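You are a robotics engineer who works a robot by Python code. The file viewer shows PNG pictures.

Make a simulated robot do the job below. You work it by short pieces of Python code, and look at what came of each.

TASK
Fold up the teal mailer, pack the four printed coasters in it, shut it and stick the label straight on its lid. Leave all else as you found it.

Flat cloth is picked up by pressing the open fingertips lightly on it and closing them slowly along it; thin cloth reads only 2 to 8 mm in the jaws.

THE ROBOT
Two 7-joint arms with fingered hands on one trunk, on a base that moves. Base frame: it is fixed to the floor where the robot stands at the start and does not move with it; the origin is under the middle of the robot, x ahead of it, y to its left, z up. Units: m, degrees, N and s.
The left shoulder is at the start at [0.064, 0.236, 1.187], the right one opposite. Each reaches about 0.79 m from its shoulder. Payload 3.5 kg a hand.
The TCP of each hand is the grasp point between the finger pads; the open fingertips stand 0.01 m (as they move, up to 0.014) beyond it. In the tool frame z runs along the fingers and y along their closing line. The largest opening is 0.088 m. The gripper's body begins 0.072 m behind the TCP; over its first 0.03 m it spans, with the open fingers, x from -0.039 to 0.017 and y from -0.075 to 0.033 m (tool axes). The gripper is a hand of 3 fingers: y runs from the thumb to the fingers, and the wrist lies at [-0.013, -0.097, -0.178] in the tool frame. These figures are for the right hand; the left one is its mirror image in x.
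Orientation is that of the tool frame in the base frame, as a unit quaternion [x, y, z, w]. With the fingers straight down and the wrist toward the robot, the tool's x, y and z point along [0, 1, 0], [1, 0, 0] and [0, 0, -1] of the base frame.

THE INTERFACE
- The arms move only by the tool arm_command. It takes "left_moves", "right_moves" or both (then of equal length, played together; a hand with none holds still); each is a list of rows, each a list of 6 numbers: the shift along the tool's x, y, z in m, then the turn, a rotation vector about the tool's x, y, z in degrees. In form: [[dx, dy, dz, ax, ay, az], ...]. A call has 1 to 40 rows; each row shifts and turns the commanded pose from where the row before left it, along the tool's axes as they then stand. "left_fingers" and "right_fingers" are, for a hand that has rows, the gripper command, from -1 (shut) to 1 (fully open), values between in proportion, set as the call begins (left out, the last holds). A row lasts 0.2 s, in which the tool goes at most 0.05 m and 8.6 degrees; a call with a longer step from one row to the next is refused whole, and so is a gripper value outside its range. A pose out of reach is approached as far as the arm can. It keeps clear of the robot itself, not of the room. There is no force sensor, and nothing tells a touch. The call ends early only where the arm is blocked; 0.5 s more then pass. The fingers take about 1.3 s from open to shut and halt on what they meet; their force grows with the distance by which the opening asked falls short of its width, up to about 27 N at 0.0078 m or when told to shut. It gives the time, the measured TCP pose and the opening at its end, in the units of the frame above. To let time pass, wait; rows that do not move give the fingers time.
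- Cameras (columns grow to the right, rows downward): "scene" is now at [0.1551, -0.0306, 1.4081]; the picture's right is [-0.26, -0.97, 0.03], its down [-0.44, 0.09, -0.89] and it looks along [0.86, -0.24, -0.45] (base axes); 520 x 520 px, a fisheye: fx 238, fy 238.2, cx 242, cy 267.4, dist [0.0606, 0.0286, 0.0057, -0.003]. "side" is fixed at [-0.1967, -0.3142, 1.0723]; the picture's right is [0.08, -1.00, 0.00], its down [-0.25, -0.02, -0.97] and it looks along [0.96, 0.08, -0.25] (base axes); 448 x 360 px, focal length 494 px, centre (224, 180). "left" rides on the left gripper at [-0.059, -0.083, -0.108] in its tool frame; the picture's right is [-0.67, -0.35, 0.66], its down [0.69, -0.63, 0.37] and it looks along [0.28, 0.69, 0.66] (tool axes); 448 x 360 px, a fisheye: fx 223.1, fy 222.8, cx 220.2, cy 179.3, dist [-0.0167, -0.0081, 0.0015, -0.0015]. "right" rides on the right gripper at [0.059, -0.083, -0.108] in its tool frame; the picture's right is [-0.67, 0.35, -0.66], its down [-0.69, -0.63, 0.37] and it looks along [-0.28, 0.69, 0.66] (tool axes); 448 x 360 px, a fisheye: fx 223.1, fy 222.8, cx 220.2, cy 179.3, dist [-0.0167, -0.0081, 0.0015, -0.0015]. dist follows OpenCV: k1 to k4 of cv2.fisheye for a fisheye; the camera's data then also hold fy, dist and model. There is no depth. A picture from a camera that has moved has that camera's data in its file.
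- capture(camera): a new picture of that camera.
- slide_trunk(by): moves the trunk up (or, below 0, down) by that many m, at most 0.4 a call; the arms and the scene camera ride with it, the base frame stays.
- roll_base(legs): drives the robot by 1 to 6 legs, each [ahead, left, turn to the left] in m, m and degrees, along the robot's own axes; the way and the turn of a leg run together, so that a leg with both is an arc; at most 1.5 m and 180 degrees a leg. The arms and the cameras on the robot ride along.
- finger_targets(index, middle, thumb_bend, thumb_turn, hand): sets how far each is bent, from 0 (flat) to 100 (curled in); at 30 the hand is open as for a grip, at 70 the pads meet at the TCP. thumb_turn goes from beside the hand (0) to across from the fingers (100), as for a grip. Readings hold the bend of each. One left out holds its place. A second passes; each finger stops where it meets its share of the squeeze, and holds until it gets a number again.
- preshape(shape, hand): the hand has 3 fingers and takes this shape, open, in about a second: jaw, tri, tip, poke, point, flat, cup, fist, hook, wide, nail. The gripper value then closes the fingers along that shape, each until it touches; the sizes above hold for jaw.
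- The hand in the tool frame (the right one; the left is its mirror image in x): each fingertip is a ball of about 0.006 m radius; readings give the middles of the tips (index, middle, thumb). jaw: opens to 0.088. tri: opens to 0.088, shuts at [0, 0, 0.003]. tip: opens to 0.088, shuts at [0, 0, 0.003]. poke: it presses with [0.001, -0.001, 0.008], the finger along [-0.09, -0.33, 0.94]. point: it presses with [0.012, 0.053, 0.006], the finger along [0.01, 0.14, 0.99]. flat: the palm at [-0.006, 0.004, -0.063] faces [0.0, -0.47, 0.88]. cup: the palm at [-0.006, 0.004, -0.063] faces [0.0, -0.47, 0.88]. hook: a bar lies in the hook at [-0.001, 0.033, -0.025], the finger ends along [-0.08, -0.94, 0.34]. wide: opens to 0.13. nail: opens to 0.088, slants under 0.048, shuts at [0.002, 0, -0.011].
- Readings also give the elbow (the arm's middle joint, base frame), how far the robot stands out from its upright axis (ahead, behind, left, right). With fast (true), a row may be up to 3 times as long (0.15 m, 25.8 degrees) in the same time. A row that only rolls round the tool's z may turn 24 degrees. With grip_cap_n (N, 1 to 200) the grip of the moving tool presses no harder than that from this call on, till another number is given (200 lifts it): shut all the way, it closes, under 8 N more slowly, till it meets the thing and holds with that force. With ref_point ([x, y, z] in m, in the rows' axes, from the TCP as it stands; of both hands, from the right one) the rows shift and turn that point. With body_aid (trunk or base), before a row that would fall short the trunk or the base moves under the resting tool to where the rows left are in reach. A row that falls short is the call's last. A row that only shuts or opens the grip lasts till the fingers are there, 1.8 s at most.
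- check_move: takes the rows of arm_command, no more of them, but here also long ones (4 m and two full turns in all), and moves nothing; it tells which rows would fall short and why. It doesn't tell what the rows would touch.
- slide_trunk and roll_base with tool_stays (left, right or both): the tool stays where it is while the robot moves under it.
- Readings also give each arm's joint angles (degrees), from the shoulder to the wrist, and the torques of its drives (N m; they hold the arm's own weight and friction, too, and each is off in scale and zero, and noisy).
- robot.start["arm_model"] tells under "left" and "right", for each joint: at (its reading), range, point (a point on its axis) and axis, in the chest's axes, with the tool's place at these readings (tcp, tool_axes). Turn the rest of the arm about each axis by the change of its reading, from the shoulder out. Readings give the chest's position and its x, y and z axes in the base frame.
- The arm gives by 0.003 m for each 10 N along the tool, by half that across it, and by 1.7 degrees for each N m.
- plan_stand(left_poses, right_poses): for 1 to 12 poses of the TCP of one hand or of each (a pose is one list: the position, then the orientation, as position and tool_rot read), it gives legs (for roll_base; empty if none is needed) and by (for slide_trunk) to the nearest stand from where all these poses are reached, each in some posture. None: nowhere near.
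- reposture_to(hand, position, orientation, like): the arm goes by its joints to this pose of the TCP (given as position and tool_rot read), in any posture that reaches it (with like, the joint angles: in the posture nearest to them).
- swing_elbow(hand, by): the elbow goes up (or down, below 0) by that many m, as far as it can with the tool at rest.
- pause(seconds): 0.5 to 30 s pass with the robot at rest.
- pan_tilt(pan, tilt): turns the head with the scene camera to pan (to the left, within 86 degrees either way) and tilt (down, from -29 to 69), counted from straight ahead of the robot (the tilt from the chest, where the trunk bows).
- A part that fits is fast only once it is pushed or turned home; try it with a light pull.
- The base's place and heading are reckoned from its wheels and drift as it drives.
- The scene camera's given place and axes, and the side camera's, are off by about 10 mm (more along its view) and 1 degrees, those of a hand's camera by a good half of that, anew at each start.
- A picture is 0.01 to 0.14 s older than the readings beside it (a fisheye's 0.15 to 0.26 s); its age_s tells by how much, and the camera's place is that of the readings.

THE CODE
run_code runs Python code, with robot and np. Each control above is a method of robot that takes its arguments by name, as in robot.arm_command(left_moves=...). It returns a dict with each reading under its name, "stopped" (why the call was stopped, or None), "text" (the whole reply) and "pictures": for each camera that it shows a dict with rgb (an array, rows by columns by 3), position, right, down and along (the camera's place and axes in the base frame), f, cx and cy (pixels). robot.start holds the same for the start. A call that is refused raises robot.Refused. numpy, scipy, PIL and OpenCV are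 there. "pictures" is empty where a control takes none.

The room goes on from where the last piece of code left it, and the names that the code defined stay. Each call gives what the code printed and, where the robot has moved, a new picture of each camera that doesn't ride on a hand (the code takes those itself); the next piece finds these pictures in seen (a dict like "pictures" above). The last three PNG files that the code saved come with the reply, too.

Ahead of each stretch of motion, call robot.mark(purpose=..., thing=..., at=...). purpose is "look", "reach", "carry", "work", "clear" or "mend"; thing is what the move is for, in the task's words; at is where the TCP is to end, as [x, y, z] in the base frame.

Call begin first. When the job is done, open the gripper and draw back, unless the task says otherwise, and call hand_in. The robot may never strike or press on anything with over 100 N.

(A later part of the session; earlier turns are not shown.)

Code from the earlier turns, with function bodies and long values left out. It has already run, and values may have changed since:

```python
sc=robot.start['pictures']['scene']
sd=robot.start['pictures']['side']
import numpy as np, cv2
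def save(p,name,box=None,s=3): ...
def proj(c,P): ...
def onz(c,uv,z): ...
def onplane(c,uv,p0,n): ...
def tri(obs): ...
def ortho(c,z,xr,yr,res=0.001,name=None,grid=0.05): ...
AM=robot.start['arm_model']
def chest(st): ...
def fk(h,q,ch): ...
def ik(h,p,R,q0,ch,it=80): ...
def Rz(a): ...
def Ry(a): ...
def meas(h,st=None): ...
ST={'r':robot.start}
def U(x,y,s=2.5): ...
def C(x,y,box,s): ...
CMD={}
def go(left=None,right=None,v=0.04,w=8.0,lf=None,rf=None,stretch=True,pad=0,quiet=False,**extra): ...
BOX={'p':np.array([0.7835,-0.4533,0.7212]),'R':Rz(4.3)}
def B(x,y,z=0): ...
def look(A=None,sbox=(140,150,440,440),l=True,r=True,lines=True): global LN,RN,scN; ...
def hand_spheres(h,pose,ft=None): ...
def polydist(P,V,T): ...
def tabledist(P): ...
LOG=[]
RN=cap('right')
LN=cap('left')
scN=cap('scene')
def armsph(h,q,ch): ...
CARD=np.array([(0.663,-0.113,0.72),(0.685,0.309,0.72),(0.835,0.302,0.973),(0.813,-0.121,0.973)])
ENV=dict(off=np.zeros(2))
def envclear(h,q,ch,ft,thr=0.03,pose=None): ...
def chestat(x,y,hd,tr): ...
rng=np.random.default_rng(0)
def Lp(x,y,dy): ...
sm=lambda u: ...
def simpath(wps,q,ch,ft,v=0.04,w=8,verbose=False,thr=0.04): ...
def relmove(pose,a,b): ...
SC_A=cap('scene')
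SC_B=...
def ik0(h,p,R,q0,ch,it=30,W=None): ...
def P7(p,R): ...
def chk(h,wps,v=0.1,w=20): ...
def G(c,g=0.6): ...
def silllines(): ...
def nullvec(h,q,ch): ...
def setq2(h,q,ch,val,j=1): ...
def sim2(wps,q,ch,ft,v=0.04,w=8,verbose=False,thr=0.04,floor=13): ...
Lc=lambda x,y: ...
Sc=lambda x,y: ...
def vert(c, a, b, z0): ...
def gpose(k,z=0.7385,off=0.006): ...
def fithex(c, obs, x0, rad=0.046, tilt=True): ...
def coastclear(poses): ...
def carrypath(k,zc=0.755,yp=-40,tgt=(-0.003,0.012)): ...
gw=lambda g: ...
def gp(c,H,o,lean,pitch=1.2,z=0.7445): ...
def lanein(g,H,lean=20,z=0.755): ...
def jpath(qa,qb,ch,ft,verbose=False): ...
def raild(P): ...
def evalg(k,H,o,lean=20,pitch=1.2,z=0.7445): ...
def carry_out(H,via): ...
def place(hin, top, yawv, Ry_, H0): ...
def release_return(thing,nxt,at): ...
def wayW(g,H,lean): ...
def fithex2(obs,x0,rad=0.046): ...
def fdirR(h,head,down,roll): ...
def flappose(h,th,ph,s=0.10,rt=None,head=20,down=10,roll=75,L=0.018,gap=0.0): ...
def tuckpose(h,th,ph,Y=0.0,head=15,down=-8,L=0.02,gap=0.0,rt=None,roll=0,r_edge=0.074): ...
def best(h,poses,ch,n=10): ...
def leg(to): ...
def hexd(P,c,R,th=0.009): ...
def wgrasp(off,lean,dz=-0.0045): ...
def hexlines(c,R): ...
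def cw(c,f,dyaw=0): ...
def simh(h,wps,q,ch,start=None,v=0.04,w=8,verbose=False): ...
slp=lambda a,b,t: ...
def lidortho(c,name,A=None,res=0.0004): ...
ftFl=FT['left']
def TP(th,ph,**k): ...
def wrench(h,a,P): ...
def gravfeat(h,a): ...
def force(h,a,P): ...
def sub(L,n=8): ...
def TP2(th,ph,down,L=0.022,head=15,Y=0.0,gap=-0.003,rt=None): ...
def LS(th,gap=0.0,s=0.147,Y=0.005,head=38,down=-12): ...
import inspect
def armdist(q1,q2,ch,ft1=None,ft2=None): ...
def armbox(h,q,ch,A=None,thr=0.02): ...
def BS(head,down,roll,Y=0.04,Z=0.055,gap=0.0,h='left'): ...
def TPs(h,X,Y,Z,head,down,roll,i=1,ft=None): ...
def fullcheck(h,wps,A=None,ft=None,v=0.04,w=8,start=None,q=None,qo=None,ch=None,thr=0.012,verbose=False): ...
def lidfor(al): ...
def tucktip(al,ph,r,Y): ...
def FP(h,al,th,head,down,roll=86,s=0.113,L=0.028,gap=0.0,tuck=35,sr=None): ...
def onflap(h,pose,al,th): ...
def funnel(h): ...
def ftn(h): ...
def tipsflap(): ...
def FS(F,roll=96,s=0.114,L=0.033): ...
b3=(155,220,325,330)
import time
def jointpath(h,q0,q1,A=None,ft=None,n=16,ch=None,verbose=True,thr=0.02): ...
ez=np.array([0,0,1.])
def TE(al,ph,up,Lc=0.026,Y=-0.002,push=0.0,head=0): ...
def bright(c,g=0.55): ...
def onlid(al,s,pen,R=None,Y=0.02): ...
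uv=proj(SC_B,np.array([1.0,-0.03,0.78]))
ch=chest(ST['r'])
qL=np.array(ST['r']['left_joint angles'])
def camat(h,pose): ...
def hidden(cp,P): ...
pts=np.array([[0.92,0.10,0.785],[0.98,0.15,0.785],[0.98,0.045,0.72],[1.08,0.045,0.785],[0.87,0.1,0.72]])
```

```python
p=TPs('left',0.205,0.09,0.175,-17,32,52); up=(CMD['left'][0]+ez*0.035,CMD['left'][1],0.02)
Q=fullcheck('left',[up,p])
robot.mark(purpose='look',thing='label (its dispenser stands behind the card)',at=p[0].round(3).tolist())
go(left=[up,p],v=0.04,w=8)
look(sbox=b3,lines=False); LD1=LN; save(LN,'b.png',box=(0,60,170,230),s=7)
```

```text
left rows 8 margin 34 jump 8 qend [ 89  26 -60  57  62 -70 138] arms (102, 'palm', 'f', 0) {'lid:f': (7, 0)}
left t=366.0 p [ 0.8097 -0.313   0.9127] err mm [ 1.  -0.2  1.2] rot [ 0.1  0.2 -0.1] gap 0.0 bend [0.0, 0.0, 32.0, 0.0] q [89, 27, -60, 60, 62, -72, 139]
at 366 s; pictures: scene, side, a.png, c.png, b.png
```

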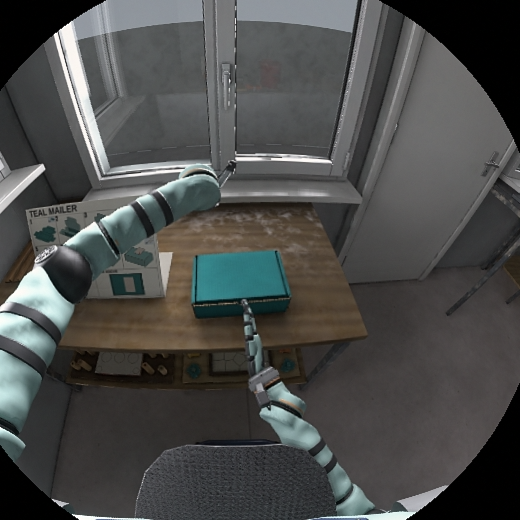

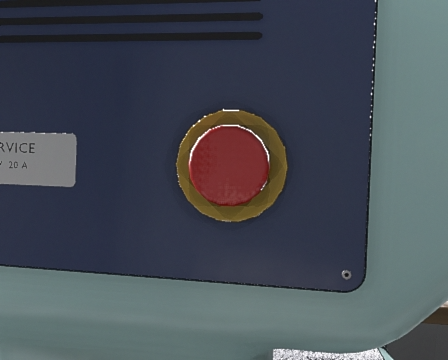

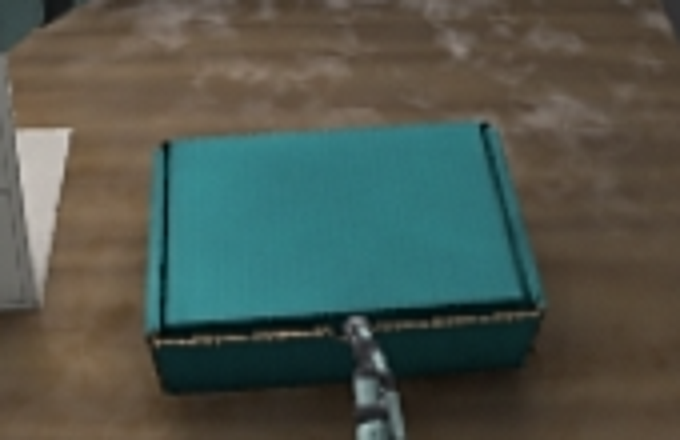

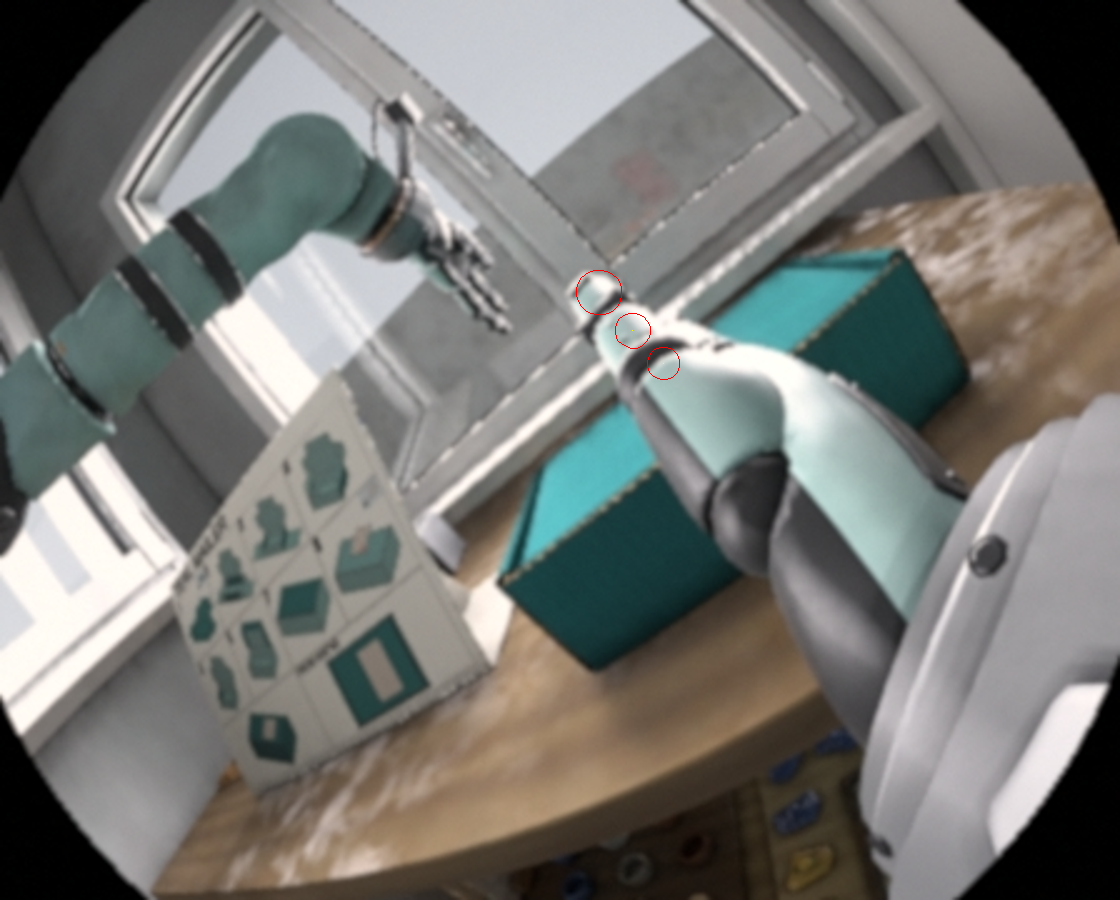

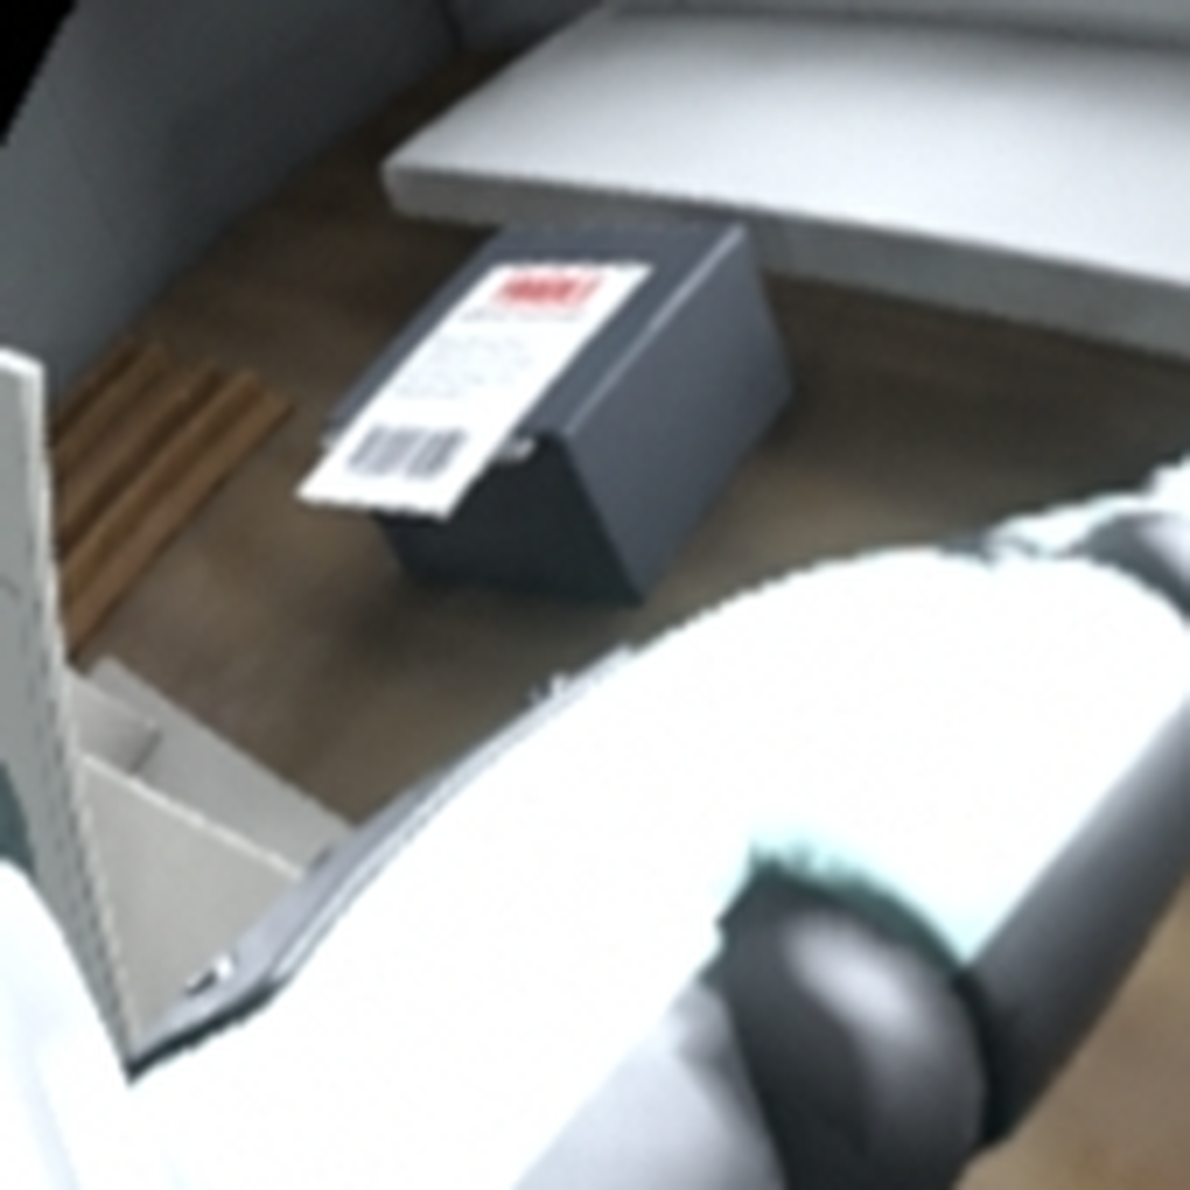

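```python
bb=(0,60,170,230); Q_=lambda x,y:C(x,y,bb,7)
for n,p in dict(FR=(640,602),FL=(408,578),BR=(792,385)).items(): print('bottom',n,onz(LD1,Q_(*p),0.72).round(4))
for z in (0.785,0.79,0.795,0.80):
    print(z,[onz(LD1,Q_(*p),z)[:2].round(3).tolist() for p in [(562,433),(742,226),(505,226),(335,420)]],'label',[onz(LD1,Q_(*p),z+0.001)[:2].round(3).tolist() for p in [(497,266),(652,266),(445,517),(297,494)]])
b4=(265,225,335,270)
print('tri label BL',tri([(LD1,Q_(497,266)),(SC_B,C(385,210,b4,14))]),'BR',tri([(LD1,Q_(652,266)),(SC_B,C(685,254,b4,14))]))
print('tri top BR',tri([(LD1,Q_(742,226)),(SC_B,C(758,207,b4,14))]),'BL',tri([(LD1,Q_(505,226)),(SC_B,C(328,148,b4,14))]))
print('foot far corner',onz(LD1,Q_(105,658),0.722),'foot edge',onz(LD1,Q_(350,828),0.722),'card TR', proj(LD1,CARD[3]), Q_(42,366))
save(LD1,'a.png',s=2.5)
ortho(LD1,0.793,(0.88,1.14),(-0.02,0.22),0.0003,'b.png',0.02)
```

```text
bottom FR [0.9685 0.033  0.72  ]
bottom FL [0.9503 0.145  0.72  ]
bottom BR [1.0759 0.0483 0.72  ]
0.785 [[0.974, 0.041], [1.081, 0.055], [1.069, 0.175], [0.96, 0.155]] label [[1.044, 0.151], [1.053, 0.073], [0.933, 0.056], [0.926, 0.136]]
0.79 [[0.97, 0.034], [1.075, 0.047], [1.063, 0.165], [0.955, 0.146]] label [[1.038, 0.142], [1.047, 0.066], [0.929, 0.048], [0.923, 0.127]]
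0.795 [[0.965, 0.027], [1.068, 0.04], [1.056, 0.155], [0.951, 0.137]] label [[1.033, 0.133], [1.041, 0.058], [0.926, 0.041], [0.919, 0.118]]
0.8 [[0.961, 0.02], [1.062, 0.033], [1.05, 0.146], [0.947, 0.127]] label [[1.027, 0.124], [1.035, 0.05], [0.922, 0.034], [0.916, 0.109]]
tri label BL (array([1.0373, 0.1394, 0.7931]), [0.0008973475391985303, 0.0008973475391987081]) BR (array([1.0431, 0.0591, 0.796 ]), [0.001127813293227187, 0.001127813293227833])
tri top BR (array([1.0716, 0.0428, 0.7938]), [0.0010441908912466665, 0.0010441908912470089]) BL (array([1.0592, 0.1598, 0.7927]), [1.538954139970832e-05, 1.5389541399794585e-05])
foot far corner [0.8699 0.2914 0.722 ] foot edge [0.8578 0.0785 0.722 ] card TR [ 11.8267 105.5704] (5.5, 111.78571428571428)
at 366 s; pictures: a.png, b.png
```

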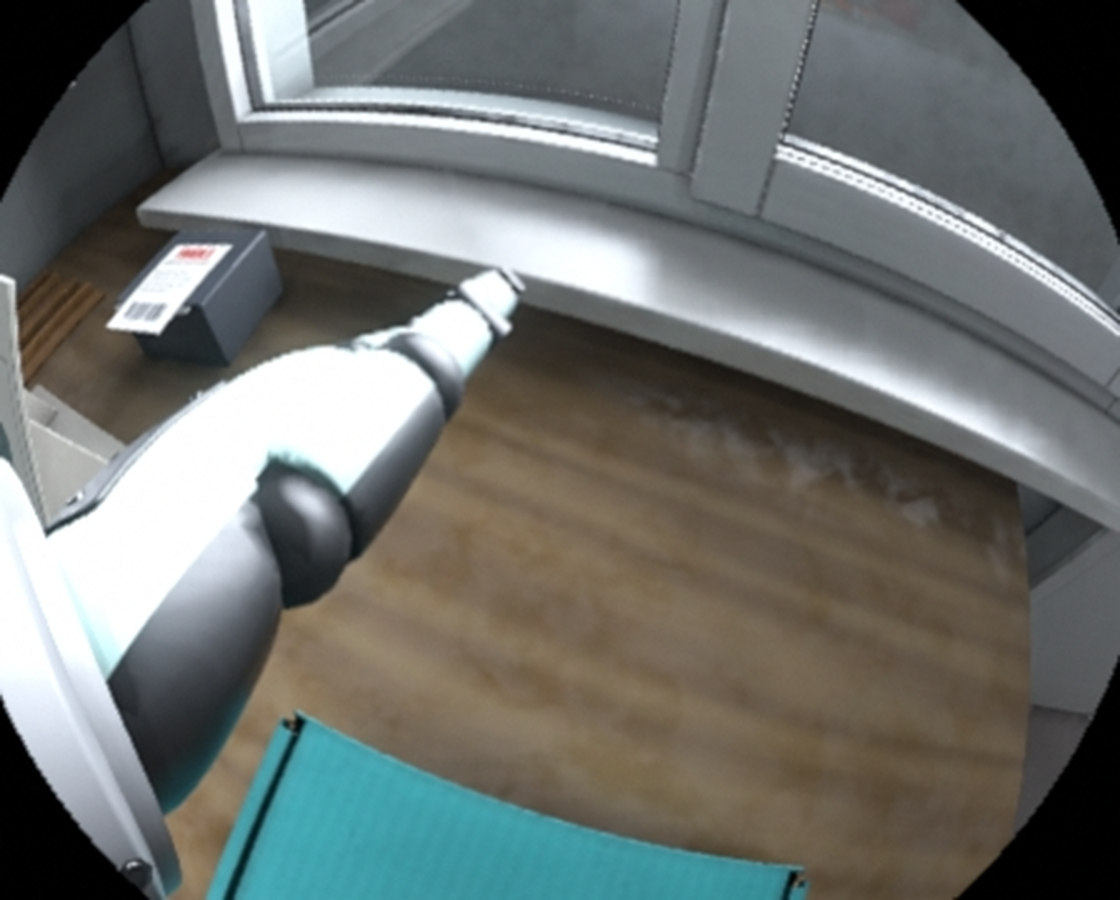

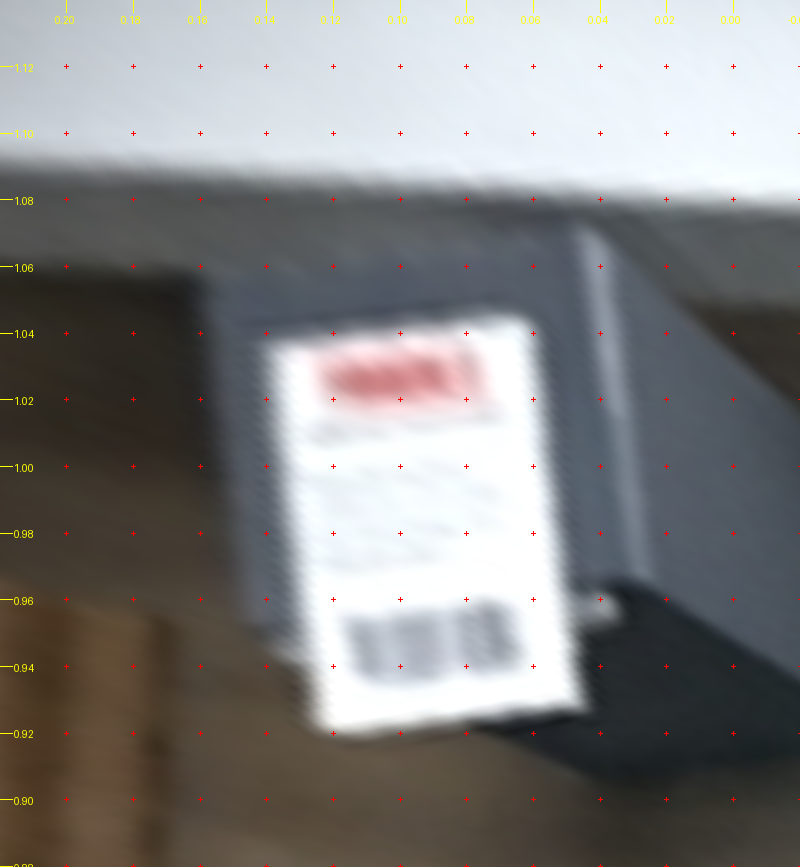

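```python
seenp=set()
for l in LOG:
    if isinstance(l,dict) and 'robot x, y, heading' in l:
        k=tuple(np.round(l['robot x, y, heading'],2))+(round(l['chest position'][2],1),)
        if k not in seenp: seenp.add(k); print(l['robot x, y, heading'],l['stands out'],l['chest position'],l['trunk travel left (down, up)'])
print(robot.start['stands out'],robot.start['chest position'])
print(np.min([l['stands out'] for l in LOG if isinstance(l,dict) and 'stands out' in l],axis=0))
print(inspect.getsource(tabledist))
save(bright(scN,0.7),'a.png',box=(0,300,440,520),s=3); save(bright(sc,0.7),'b.png',s=2); save(sd,'c.png',s=2.5)
```

```text
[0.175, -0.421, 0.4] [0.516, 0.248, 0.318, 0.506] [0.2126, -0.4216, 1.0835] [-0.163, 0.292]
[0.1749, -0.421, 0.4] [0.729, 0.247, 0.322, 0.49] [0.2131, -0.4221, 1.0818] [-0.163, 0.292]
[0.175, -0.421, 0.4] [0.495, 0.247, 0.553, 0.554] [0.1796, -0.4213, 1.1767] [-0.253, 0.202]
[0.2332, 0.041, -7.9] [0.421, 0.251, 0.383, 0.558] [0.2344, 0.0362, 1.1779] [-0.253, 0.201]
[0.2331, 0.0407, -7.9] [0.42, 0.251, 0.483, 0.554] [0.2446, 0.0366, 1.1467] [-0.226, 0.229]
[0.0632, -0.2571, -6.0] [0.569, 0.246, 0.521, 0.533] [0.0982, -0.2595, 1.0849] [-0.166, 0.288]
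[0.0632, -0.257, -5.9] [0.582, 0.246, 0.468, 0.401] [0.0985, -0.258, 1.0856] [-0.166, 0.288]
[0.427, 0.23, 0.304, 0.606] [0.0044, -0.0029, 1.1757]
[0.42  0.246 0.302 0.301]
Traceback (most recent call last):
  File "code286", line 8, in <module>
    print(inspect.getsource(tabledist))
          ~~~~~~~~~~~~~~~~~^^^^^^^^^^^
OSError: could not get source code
at 366 s; pictures: none, as the robot has not moved
```

```python
save(bright(scN,0.7),'a.png',box=(0,300,440,520),s=2.7); save(bright(sc,0.7),'b.png',s=2); save(sd,'c.png',s=2.5)
```

```text
at 366 s; pictures: a.png, b.png, c.png
```

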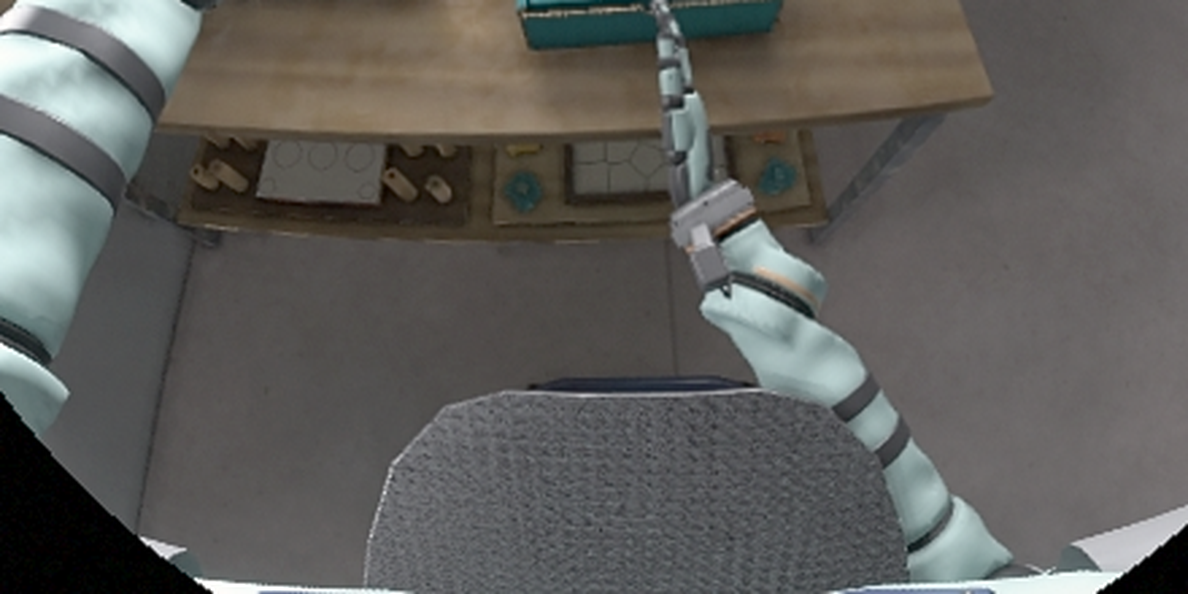

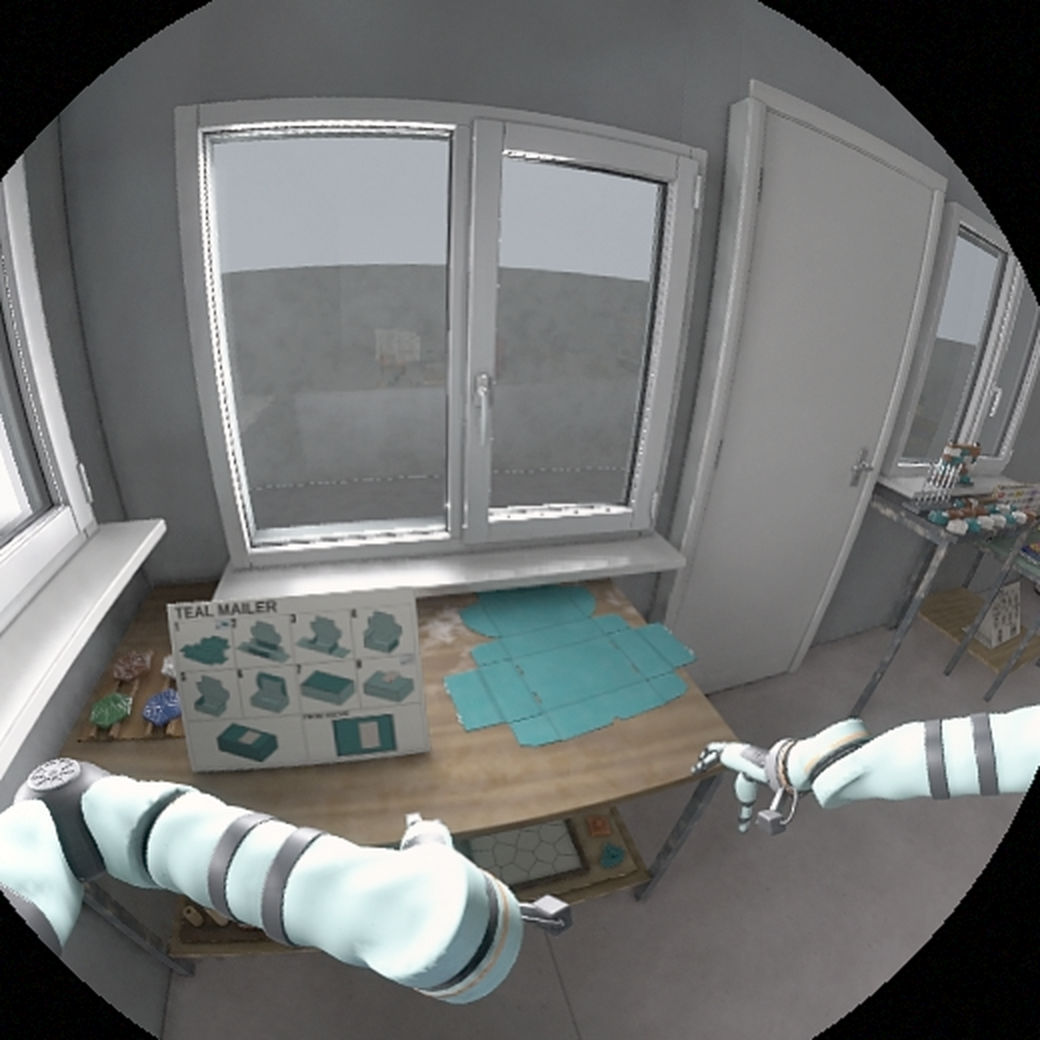

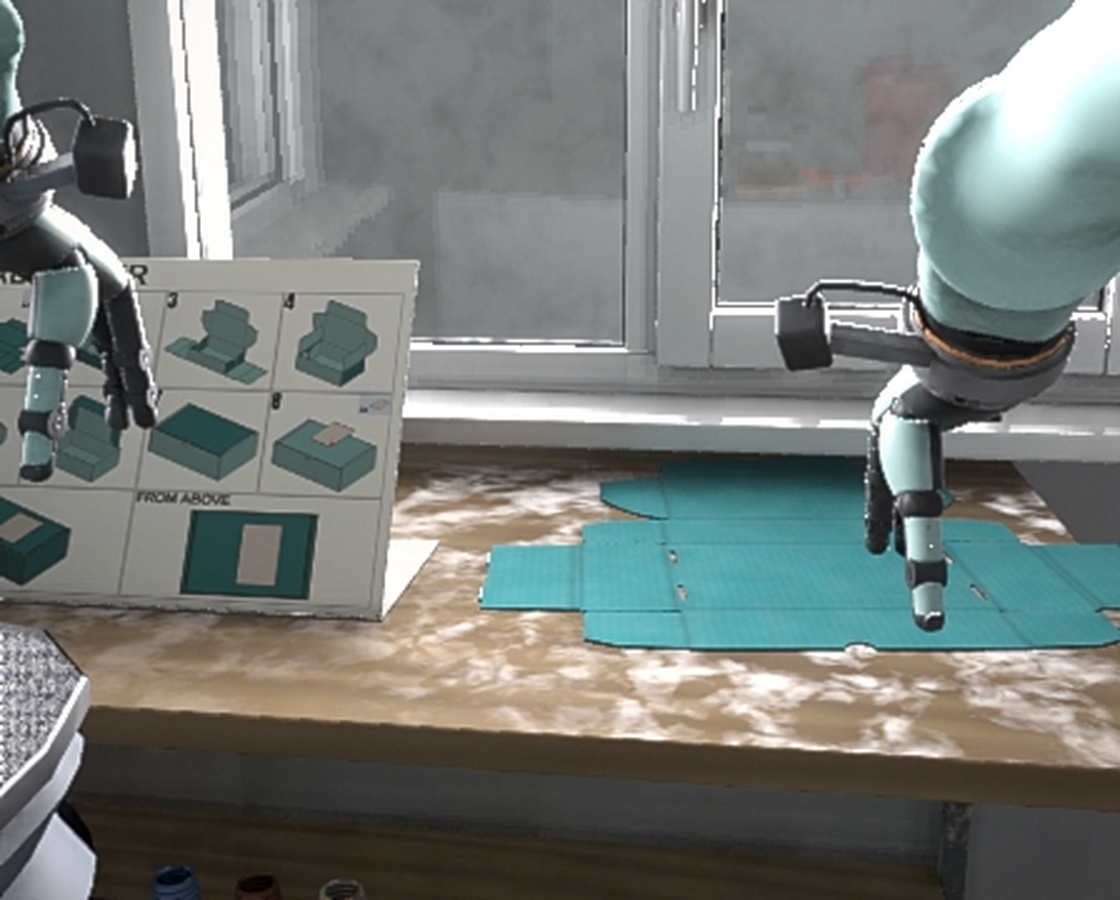

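```python
b5=(0,300,440,520); S_=lambda x,y:C(x,y,b5,2.7)
cur=ST['r']['robot x, y, heading']; toR=lambda P:(Rz(-cur[2])@(P-np.r_[cur[:2],0])).round(3)
out=[(365,585),(372,530),(392,465),(443,407),(505,392),(760,390),(840,412),(885,470),(905,540)]
for z in (0.70,0.76,0.82,0.88): print(z,[toR(onz(scN,S_(*p),z))[:2].tolist() for p in out[1:6]])
for z in (0.76,0.82,0.88,0.94): print('side',z,[onz(sd,U(*p),z)[:2].round(3).tolist() for p in [(0,622),(45,630),(85,680),(80,715),(0,790)]])
for z in (0.2,0.3,0.4): print('base front',z,toR(onz(scN,S_(640,378),z)),toR(onz(scN,S_(530,388),z)))
print('legs',onz(scN,S_(815,243),0),onz(scN,S_(212,247),0))
for z in (0.1,0.15,0.2,0.25): print('shelf',z,onz(scN,S_(828,227),z).round(3),onz(scN,S_(500,243),z).round(3),onz(scN,S_(180,225),z).round(3),'| first pic',onz(sc,U(651,880,2),z).round(3))
save(bright(SC_B,0.7),'a.png',s=2); save(bright(SC_A,0.7),'b.png',s=2)
```

```text
0.7 [[0.079, 0.205], [0.131, 0.194], [0.181, 0.157], [0.196, 0.107], [0.197, -0.099]]
0.76 [[0.091, 0.183], [0.137, 0.173], [0.182, 0.14], [0.196, 0.095], [0.197, -0.089]]
0.82 [[0.102, 0.161], [0.144, 0.153], [0.183, 0.123], [0.196, 0.083], [0.196, -0.08]]
0.88 [[0.114, 0.139], [0.15, 0.132], [0.184, 0.106], [0.195, 0.071], [0.196, -0.07]]
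side 0.76 [[0.525, 0.114], [0.515, 0.078], [0.445, 0.018], [0.401, 0.001], [0.321, 0.003]]
side 0.82 [[0.386, 0.032], [0.378, 0.003], [0.321, -0.045], [0.286, -0.06], [0.222, -0.058]]
side 0.88 [[0.248, -0.051], [0.241, -0.073], [0.198, -0.109], [0.172, -0.12], [0.122, -0.119]]
side 0.94 [[0.109, -0.133], [0.105, -0.148], [0.075, -0.173], [0.057, -0.181], [0.023, -0.18]]
base front 0.2 [0.225 0.002 0.2  ] [0.207 0.167 0.2  ]
base front 0.3 [0.222 0.001 0.3  ] [0.206 0.151 0.3  ]
base front 0.4 [0.22 0.   0.4 ] [0.205 0.135 0.4  ]
legs [ 0.4946 -0.6438  0.    ] [0.5617 0.5937 0.    ]
shelf 0.1 [ 0.501 -0.647  0.1  ] [ 0.543 -0.054  0.1  ] [0.579 0.611 0.1  ] | first pic [ 0.547 -0.64   0.1  ]
shelf 0.15 [ 0.49  -0.631  0.15 ] [ 0.531 -0.063  0.15 ] [0.565 0.573 0.15 ] | first pic [ 0.532 -0.617  0.15 ]
shelf 0.2 [ 0.48  -0.616  0.2  ] [ 0.518 -0.073  0.2  ] [0.552 0.535 0.2  ] | first pic [ 0.517 -0.593  0.2  ]
shelf 0.25 [ 0.469 -0.601  0.25 ] [ 0.506 -0.083  0.25 ] [0.538 0.497 0.25 ] | first pic [ 0.502 -0.57   0.25 ]
at 366 s; pictures: a.png, b.png
```

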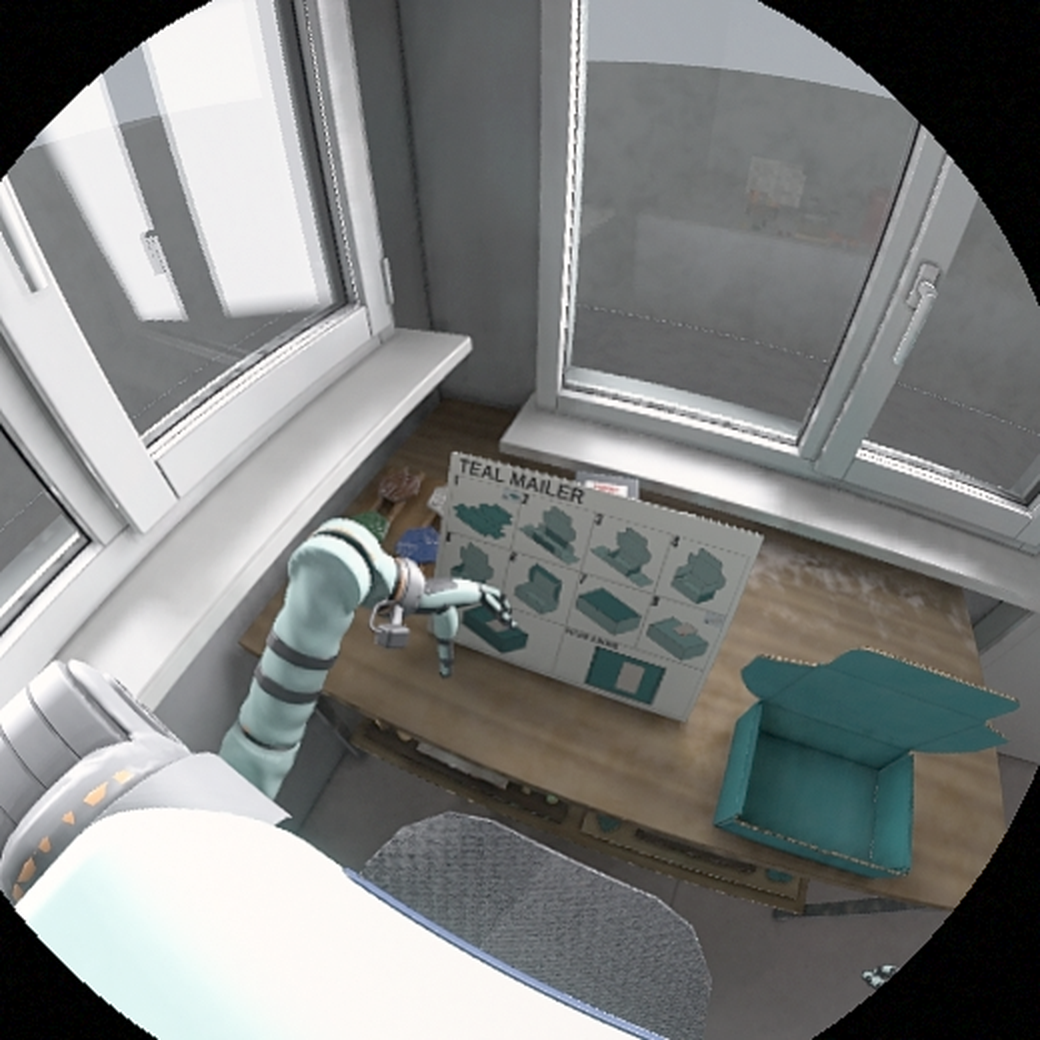

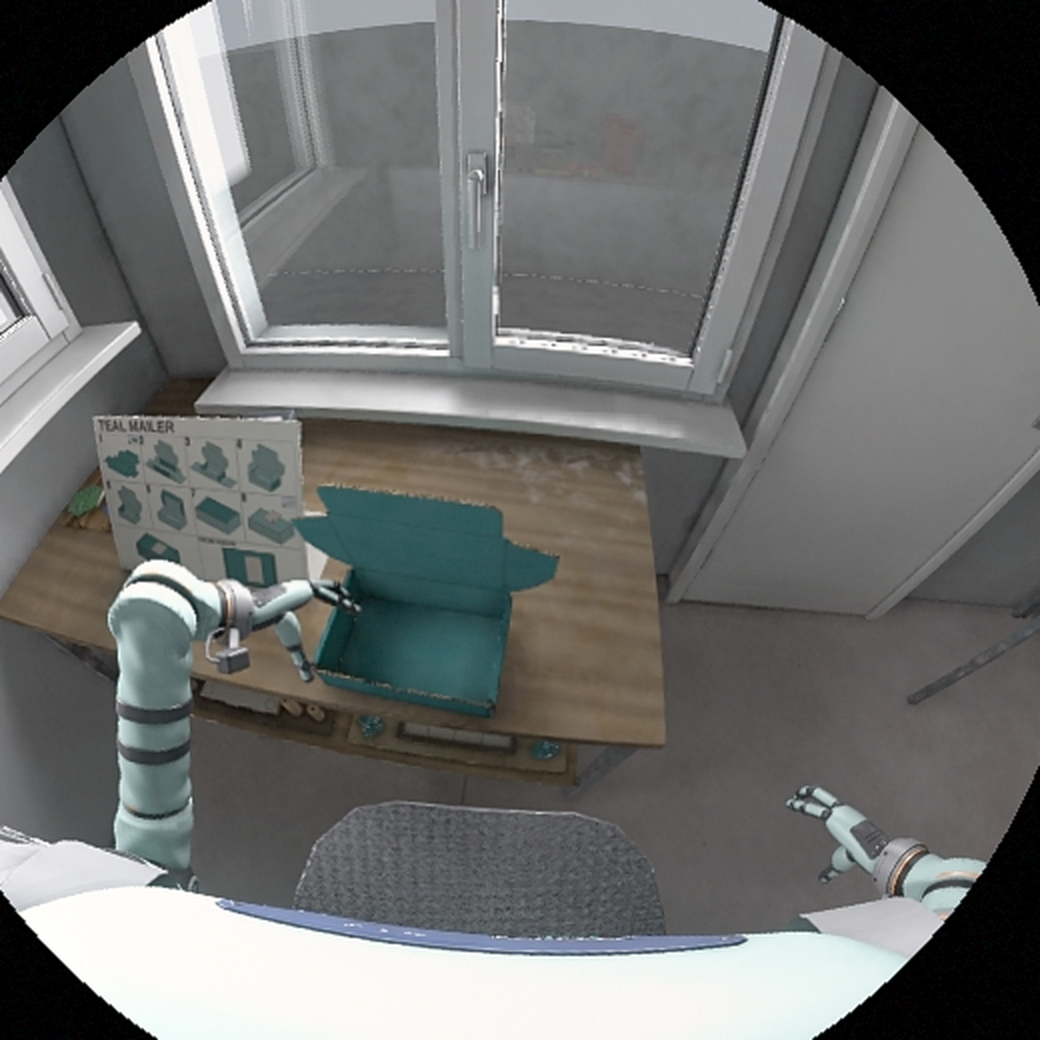

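```python
for yg in (-0.07,-0.05,-0.03,0.0): print(yg,[onplane(LD1,Q_(*p),np.array([0,yg,0]),np.array([0,1.,0])).round(3).tolist() for p in [(75,755),(300,870)]])
LAB=np.array([[0.921,0.123,0.792],[0.928,0.045,0.792],[1.045,0.061,0.792],[1.037,0.139,0.792]])  # FL FR BR BL
LYAW=7.6; LU=Rz(LYAW)@np.array([1.,0,0]); LV=Rz(LYAW)@np.array([0,1.,0])
def boxd(P,c,R,hw):
    q=np.abs((P-c)@R)-hw; return np.linalg.norm(np.maximum(q,0),axis=1)+np.minimum(q.max(1),0)
GUS=np.array([[0.668,-0.045,0.72],[0.85,-0.052,0.72],[0.785,-0.05,0.92]])
def frame(V):
    e=V[1]-V[0]; e/=np.linalg.norm(e); n=np.cross(e,V[-1]-V[0]); n/=np.linalg.norm(n); return (np.stack([e,np.cross(n,e),n],1),V[0])
DC=np.array([1.0135,0.096,0.755])
def env2(P,r):
    return {'card':polydist(P,CARD,frame(CARD))-r,'gus':polydist(P,GUS,frame(GUS))-r,
      'disp':boxd(P,DC,Rz(LYAW),np.array([0.053,0.058,0.035]))-r,
      'bar':boxd(P,DC-LU*0.056+[0,0,0.032],Rz(LYAW),np.array([0.003,0.052,0.003]))-r,
      'sill':boxd(P,np.array([1.19,0,0.758]),Rz(-3),np.array([0.1,0.7,0.018]))-r,
      'table':P[:,2]-0.722-r+np.maximum(0.48-P[:,0],0)*3,'mailer':boxd(P,B(0,0,0.037),BOX['R'],np.array([0.088,0.125,0.038]))-r}
def ftgap(g,h='right'):
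    t=g/0.088; f=np.array([[0.005,0.006,0.003],[-0.009,0.006,0.003],[0,-0.007,0.003]])*(1-t)+np.array([[0.005,0.049,0.002],[-0.009,0.05,0.003],[0,-0.05,0.001]])*t
    return f*([1,1,1] if h=='right' else [-1,1,1])
def allclear(h,q,ch,ft,pose=None,thr=0.03):
    P,r,K=armsph(h,q,ch); P2,r2,K2=hand_spheres(h,pose or fk(h,q,ch)[:2],ft); P=np.r_[P,P2]; r=np.r_[r,r2]; K=np.r_[K,K2]; out={}
    for k,d in env2(P,r).items():
        i=d.argmin()
        if d[i]<thr: out[k+':'+K[i]]=round(float(d[i])*1e3)
    return out
def Rgr(psi,pitch,sup=True,roll=0):
    z=Rz(psi)@Ry(pitch)@np.array([1.,0,0]); up=Rz(psi)@Ry(pitch)@np.array([0,0,1.]); y=-up if sup else up
    return np.stack([np.cross(y,z),y,z],1)@Rz(roll)
GP=LAB[1]+LU*0.013+LV*0.02
P,r,K=hand_spheres('right',(np.zeros(3),np.eye(3)),ftgap(0.0))
for k in ('f','th'): print(k,np.c_[P[K==k],r[K==k]].round(3)[::3].tolist())
for sup,pit in ((True,0),(True,10),(False,28)):
  for psi in (55,65,75):
    R=Rgr(psi,pit,sup); pose=(GP-R[:,2]*0.003,R); P,r,K=hand_spheres('right',pose,ftgap(0.03))
    print(sup,pit,psi,'wrist',(pose[0]+R@[-0.013,-0.097,-0.178]).round(3),{k+':'+K[d.argmin()]:round(d.min()*1e3) for k,d in env2(P,r).items() if d.min()<0.05})
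```

```text
-0.07 [[0.786, -0.07, 0.903], [0.805, -0.07, 0.845]]
-0.05 [[0.789, -0.05, 0.892], [0.809, -0.05, 0.83]]
-0.03 [[0.791, -0.03, 0.881], [0.813, -0.03, 0.814]]
0.0 [[0.795, 0.0, 0.865], [0.82, 0.0, 0.791]]
f [[0.009, 0.012, -0.06, 0.008], [0.008, 0.021, -0.045, 0.008], [0.007, 0.029, -0.03, 0.008], [0.006, 0.024, -0.019, 0.007], [0.006, 0.019, -0.008, 0.006], [0.005, 0.006, 0.003, 0.006], [-0.009, 0.024, -0.048, 0.008], [-0.009, 0.031, -0.034, 0.008], [-0.009, 0.035, -0.025, 0.007], [-0.009, 0.025, -0.011, 0.007], [-0.009, 0.016, -0.003, 0.006]]
th [[0.006, -0.022, -0.078, 0.011], [0.005, -0.025, -0.062, 0.011], [0.004, -0.029, -0.047, 0.011], [0.003, -0.031, -0.036, 0.008], [0.002, -0.024, -0.021, 0.008], [0.001, -0.02, -0.011, 0.006], [0.0, -0.007, 0.003, 0.006]]
True 0 55 wrist [ 0.824 -0.074  0.889] {'card:wrist': 1, 'gus:wrist': -13, 'disp:f': 16, 'bar:f': 14, 'table:f': 19}
True 0 65 wrist [ 0.85  -0.092  0.889] {'card:wrist': 25, 'gus:wrist': 14, 'disp:f': 15, 'bar:f': 14, 'table:f': 19}
True 0 75 wrist [ 0.879 -0.105  0.889] {'gus:wrist': 42, 'disp:f': 15, 'bar:f': 14, 'table:f': 19}
True 10 55 wrist [ 0.835 -0.058  0.919] {'card:wrist': -6, 'gus:wrist': 1, 'disp:f': 18, 'bar:f': 16, 'table:f': 26}
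True 10 65 wrist [ 0.858 -0.074  0.919] {'card:wrist': 15, 'gus:wrist': 24, 'disp:f': 17, 'bar:f': 15, 'table:f': 26}
True 10 75 wrist [ 0.884 -0.086  0.919] {'card:wrist': 38, 'gus:wrist': 48, 'disp:f': 16, 'bar:f': 14, 'table:f': 26}
False 28 55 wrist [ 0.831 -0.109  0.791] {'gus:wrist': -2, 'disp:f': 18, 'bar:f': 15, 'table:wrist': 23}
False 28 65 wrist [ 0.863 -0.125  0.791] {'gus:cam': -12, 'disp:f': 18, 'bar:f': 16, 'table:wrist': 23}
False 28 75 wrist [ 0.898 -0.135  0.791] {'gus:cam': -8, 'disp:f': 19, 'bar:f': 16, 'table:wrist': 23}
at 366 s; pictures: none, as the robot has not moved
```

```python
OUT=np.array([[0.222,0],[0.207,-0.16],[0.175,-0.27],[0,-0.30]])
def basex(y,hd,mar=0.03):
    W=OUT@Rz(hd)[:2,:2].T; lim=0.495+0.053*(y+W[:,1]+0.62)      # shelf front edge
    return float((lim-W[:,0]).min()-mar)
rg=np.array(AM['right']['range']); res=[]; t0=time.time()
for hd in (0,15,30,45):
  for y in (-0.10,-0.18,-0.26,-0.34):
    x=basex(y,hd); chx=chestat(x,y,hd,-0.09)
    for psi,pit in ((72,0),(80,5)):
        R=Rgr(psi,pit); pose=(GP-R[:,2]*0.003,R); bestv=None
        for k in range(6):
            q0=np.r_[rng.uniform(60,110),rng.uniform(0,50),rng.uniform(-110,0),rng.uniform(25,60),rng.uniform(-150,150),rng.uniform(-100,100),rng.uniform(-150,150)]
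            q,e,a,pts=ik('right',*pose,q0,chx,60)
            if e>0.001 or a>0.5: continue
            c=allclear('right',q,chx,ftgap(0.03),thr=0.08); cm=min([v for k_,v in c.items() if k_.split(':')[0] in('card','gus','mailer')] or [80]); mg=np.minimum(q-rg[:,0],rg[:,1]-q).min()
            sc_=min(cm,40)+min(mg,25)
            if bestv is None or sc_>bestv[0]: bestv=(round(sc_),cm,round(mg),q.round().astype(int).tolist(),pts[3].round(2).tolist())
        print(hd,round(x,3),y,psi,bestv)
```

```text
0 0.271 -0.1 72 (19, -3, 22, [83, 3, -64, 24, -74, 44, -76], [0.64, -0.24, 0.98])
0 0.271 -0.1 80 None
0 0.266 -0.18 72 None
0 0.266 -0.18 80 None
0 0.262 -0.26 72 None
0 0.262 -0.26 80 None
0 0.258 -0.34 72 None
0 0.258 -0.34 80 None
15 0.242 -0.1 72 (40, 15, 52, [77, 33, -75, 54, -69, 29, -56], [0.68, -0.3, 0.98])
15 0.242 -0.1 80 (42, 17, 33, [79, 29, -69, 44, 131, -47, 133], [0.68, -0.27, 0.98])
15 0.238 -0.18 72 (27, 5, 22, [82, 12, -63, 24, 126, -39, 131], [0.65, -0.27, 0.98])
15 0.238 -0.18 80 None
15 0.234 -0.26 72 None
15 0.234 -0.26 80 None
15 0.229 -0.34 72 None
15 0.229 -0.34 80 None
30 0.198 -0.1 72 (40, 15, 60, [65, 53, -64, 62, -70, 30, -56], [0.68, -0.3, 0.98])
30 0.198 -0.1 80 (44, 19, 51, [59, 43, -35, 53, -101, 59, -69], [0.67, -0.27, 0.94])
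30 0.194 -0.18 72 (40, 15, 28, [69, 36, -53, 45, 112, -38, 144], [0.67, -0.29, 0.96])
30 0.194 -0.18 80 (37, 12, 30, [79, 35, -74, 32, -59, 46, -77], [0.68, -0.26, 1.0])
30 0.19 -0.26 72 None
30 0.19 -0.26 80 None
30 0.186 -0.34 72 None
30 0.186 -0.34 80 None
45 0.174 -0.1 72 (40, 15, 69, [37, 66, -32, 71, -81, 36, -55], [0.67, -0.29, 0.96])
45 0.174 -0.1 80 (44, 19, 35, [42, 65, -34, 63, 126, -50, 137], [0.68, -0.28, 0.97])
45 0.17 -0.18 72 (43, 18, 59, [54, 60, -50, 61, -77, 31, -51], [0.69, -0.3, 0.98])
45 0.17 -0.18 80 (46, 21, 33, [56, 56, -43, 52, 123, -49, 139], [0.69, -0.28, 0.97])
45 0.166 -0.26 72 (40, 15, 39, [62, 42, -37, 41, -96, 40, -55], [0.66, -0.29, 0.95])
45 0.166 -0.26 80 (33, 11, 22, [72, 41, -53, 24, -75, 51, -77], [0.67, -0.26, 0.99])
45 0.162 -0.34 72 None
45 0.162 -0.34 80 None
at 366 s; pictures: none, as the robot has not moved
```

```python
def scan(chx,pose,seed,ft):
    q,e,a,pts=ik('right',*pose,np.array(seed,float),chx,80)
    if e>0.001 or a>0.5: return None
    bestv=None
    for sg in (1,-1):
        qq=q.copy(); n0=None
        for k in range(16):
            c=allclear('right',qq,chx,ft,thr=0.08); c={k_:v for k_,v in c.items() if k_.split(':')[0] in('card','gus','mailer')}; cm=min(c.values()); mg=np.minimum(qq-rg[:,0],rg[:,1]-qq).min()
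            s=min(cm,45)+min(mg,25)
            if bestv is None or s>bestv[0]: bestv=(round(s),c,round(mg),qq.round().astype(int).tolist(),fk('right',qq,chx)[2][3].round(2).tolist())
            pp,RR,pts,axs=fk('right',qq,chx); J=np.r_[np.cross(axs,pp-pts).T,axs.T]; n=np.linalg.svd(J)[2][-1]
            n=n*sg*np.sign(n[2]) if n0 is None else n*np.sign(n@n0); n0=n
            qq=ik0('right',*pose,qq+n*8,chx)[0]
    return bestv
GP=LAB[1]+LU*0.014+LV*0.016
for hd,y in ((35,-0.12),(45,-0.12),(45,-0.17),(55,-0.14),(55,-0.19),(65,-0.2)):
    x=basex(y,hd); chx=chestat(x,y,hd,-0.09)
    for psi,pit in ((78,0),(86,0),(86,10),(94,5)):
        R=Rgr(psi,pit); pose=(GP-R[:,2]*0.003,R)
        print(hd,round(x,3),y,psi,pit,scan(chx,pose,[50,58,-45,58,-80,38,-60],ftgap(0.03)))
```

```text
35 0.187 -0.12 78 0 (53, {'card:fo': 28, 'gus:wrist': 53}, 53, [57, 51, -45, 55, -78, 45, -70], [0.67, -0.29, 0.96])
35 0.187 -0.12 86 0 (59, {'card:fo': 34, 'gus:ring': 70}, 41, [61, 48, -44, 43, -75, 58, -90], [0.68, -0.26, 0.96])
35 0.187 -0.12 86 10 (41, {'card:fo': 16, 'gus:ring': 77}, 44, [67, 50, -53, 46, -82, 60, -79], [0.69, -0.26, 0.99])
35 0.187 -0.12 94 5 (38, {'card:fo': 15}, 23, [71, 43, -50, 25, -77, 74, -106], [0.68, -0.21, 0.98])
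45 0.173 -0.12 78 0 (54, {'card:fo': 29, 'gus:wrist': 53}, 60, [42, 62, -32, 62, -77, 45, -70], [0.68, -0.29, 0.96])
45 0.173 -0.12 86 0 (61, {'card:fo': 36, 'gus:ring': 70}, 50, [48, 61, -36, 52, -69, 56, -89], [0.68, -0.27, 0.97])
45 0.173 -0.12 86 10 (43, {'card:fo': 18, 'gus:ring': 77}, 52, [52, 63, -41, 54, -82, 60, -77], [0.69, -0.26, 0.98])
45 0.173 -0.12 94 5 (50, {'card:fo': 25}, 38, [56, 59, -43, 40, -73, 70, -101], [0.69, -0.23, 0.98])
45 0.171 -0.17 78 0 (56, {'card:fo': 31, 'gus:wrist': 53, 'mailer:el': 78}, 54, [50, 56, -36, 56, -81, 44, -68], [0.68, -0.29, 0.96])
45 0.171 -0.17 86 0 (62, {'card:fo': 37, 'gus:ring': 70}, 42, [55, 55, -40, 44, -72, 56, -88], [0.68, -0.27, 0.96])
45 0.171 -0.17 86 10 (44, {'card:fo': 19, 'gus:ring': 77}, 44, [60, 56, -44, 46, -85, 60, -77], [0.69, -0.26, 0.98])
45 0.171 -0.17 94 5 (43, {'card:fo': 19}, 24, [65, 50, -46, 26, -75, 72, -103], [0.69, -0.22, 0.98])
55 0.168 -0.14 78 0 (55, {'card:fo': 30, 'gus:wrist': 53, 'mailer:el': 78}, 65, [24, 66, -14, 67, -80, 45, -69], [0.68, -0.29, 0.95])
55 0.168 -0.14 86 0 (63, {'card:fo': 38, 'gus:ring': 70}, 55, [31, 68, -22, 57, -67, 54, -88], [0.69, -0.27, 0.97])
55 0.168 -0.14 86 10 (46, {'card:fo': 21, 'gus:ring': 77}, 58, [33, 70, -22, 60, -85, 60, -75], [0.69, -0.27, 0.98])
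55 0.168 -0.14 94 5 (56, {'card:fo': 31}, 45, [39, 68, -29, 47, -71, 67, -98], [0.7, -0.24, 0.98])
55 0.166 -0.19 78 0 (58, {'card:fo': 33, 'gus:wrist': 53, 'mailer:el': 80}, 59, [35, 64, -23, 61, -80, 43, -65], [0.68, -0.3, 0.96])
55 0.166 -0.19 86 0 (66, {'card:fo': 41, 'gus:ring': 70}, 49, [41, 65, -32, 51, -66, 52, -86], [0.69, -0.28, 0.97])
55 0.166 -0.19 86 10 (48, {'card:fo': 23, 'gus:ring': 77}, 51, [46, 68, -37, 53, -79, 56, -74], [0.7, -0.27, 0.99])
55 0.166 -0.19 94 5 (57, {'card:fo': 32}, 37, [49, 62, -33, 39, -75, 68, -97], [0.7, -0.25, 0.98])
65 0.171 -0.2 78 0 (59, {'card:fo': 34, 'gus:wrist': 53}, 67, [12, 70, -7, 69, -75, 39, -65], [0.69, -0.31, 0.97])
65 0.171 -0.2 86 0 (70, {'card:fo': 45, 'gus:ring': 70}, 58, [17, 68, -6, 60, -73, 53, -82], [0.69, -0.29, 0.96])
65 0.171 -0.2 86 10 (52, {'card:fo': 27, 'gus:ring': 77}, 60, [20, 73, -11, 62, -83, 56, -71], [0.7, -0.28, 0.98])
65 0.171 -0.2 94 5 (64, {'card:fo': 39}, 48, [25, 70, -12, 50, -76, 66, -93], [0.7, -0.26, 0.97])
at 366 s; pictures: none, as the robot has not moved
```

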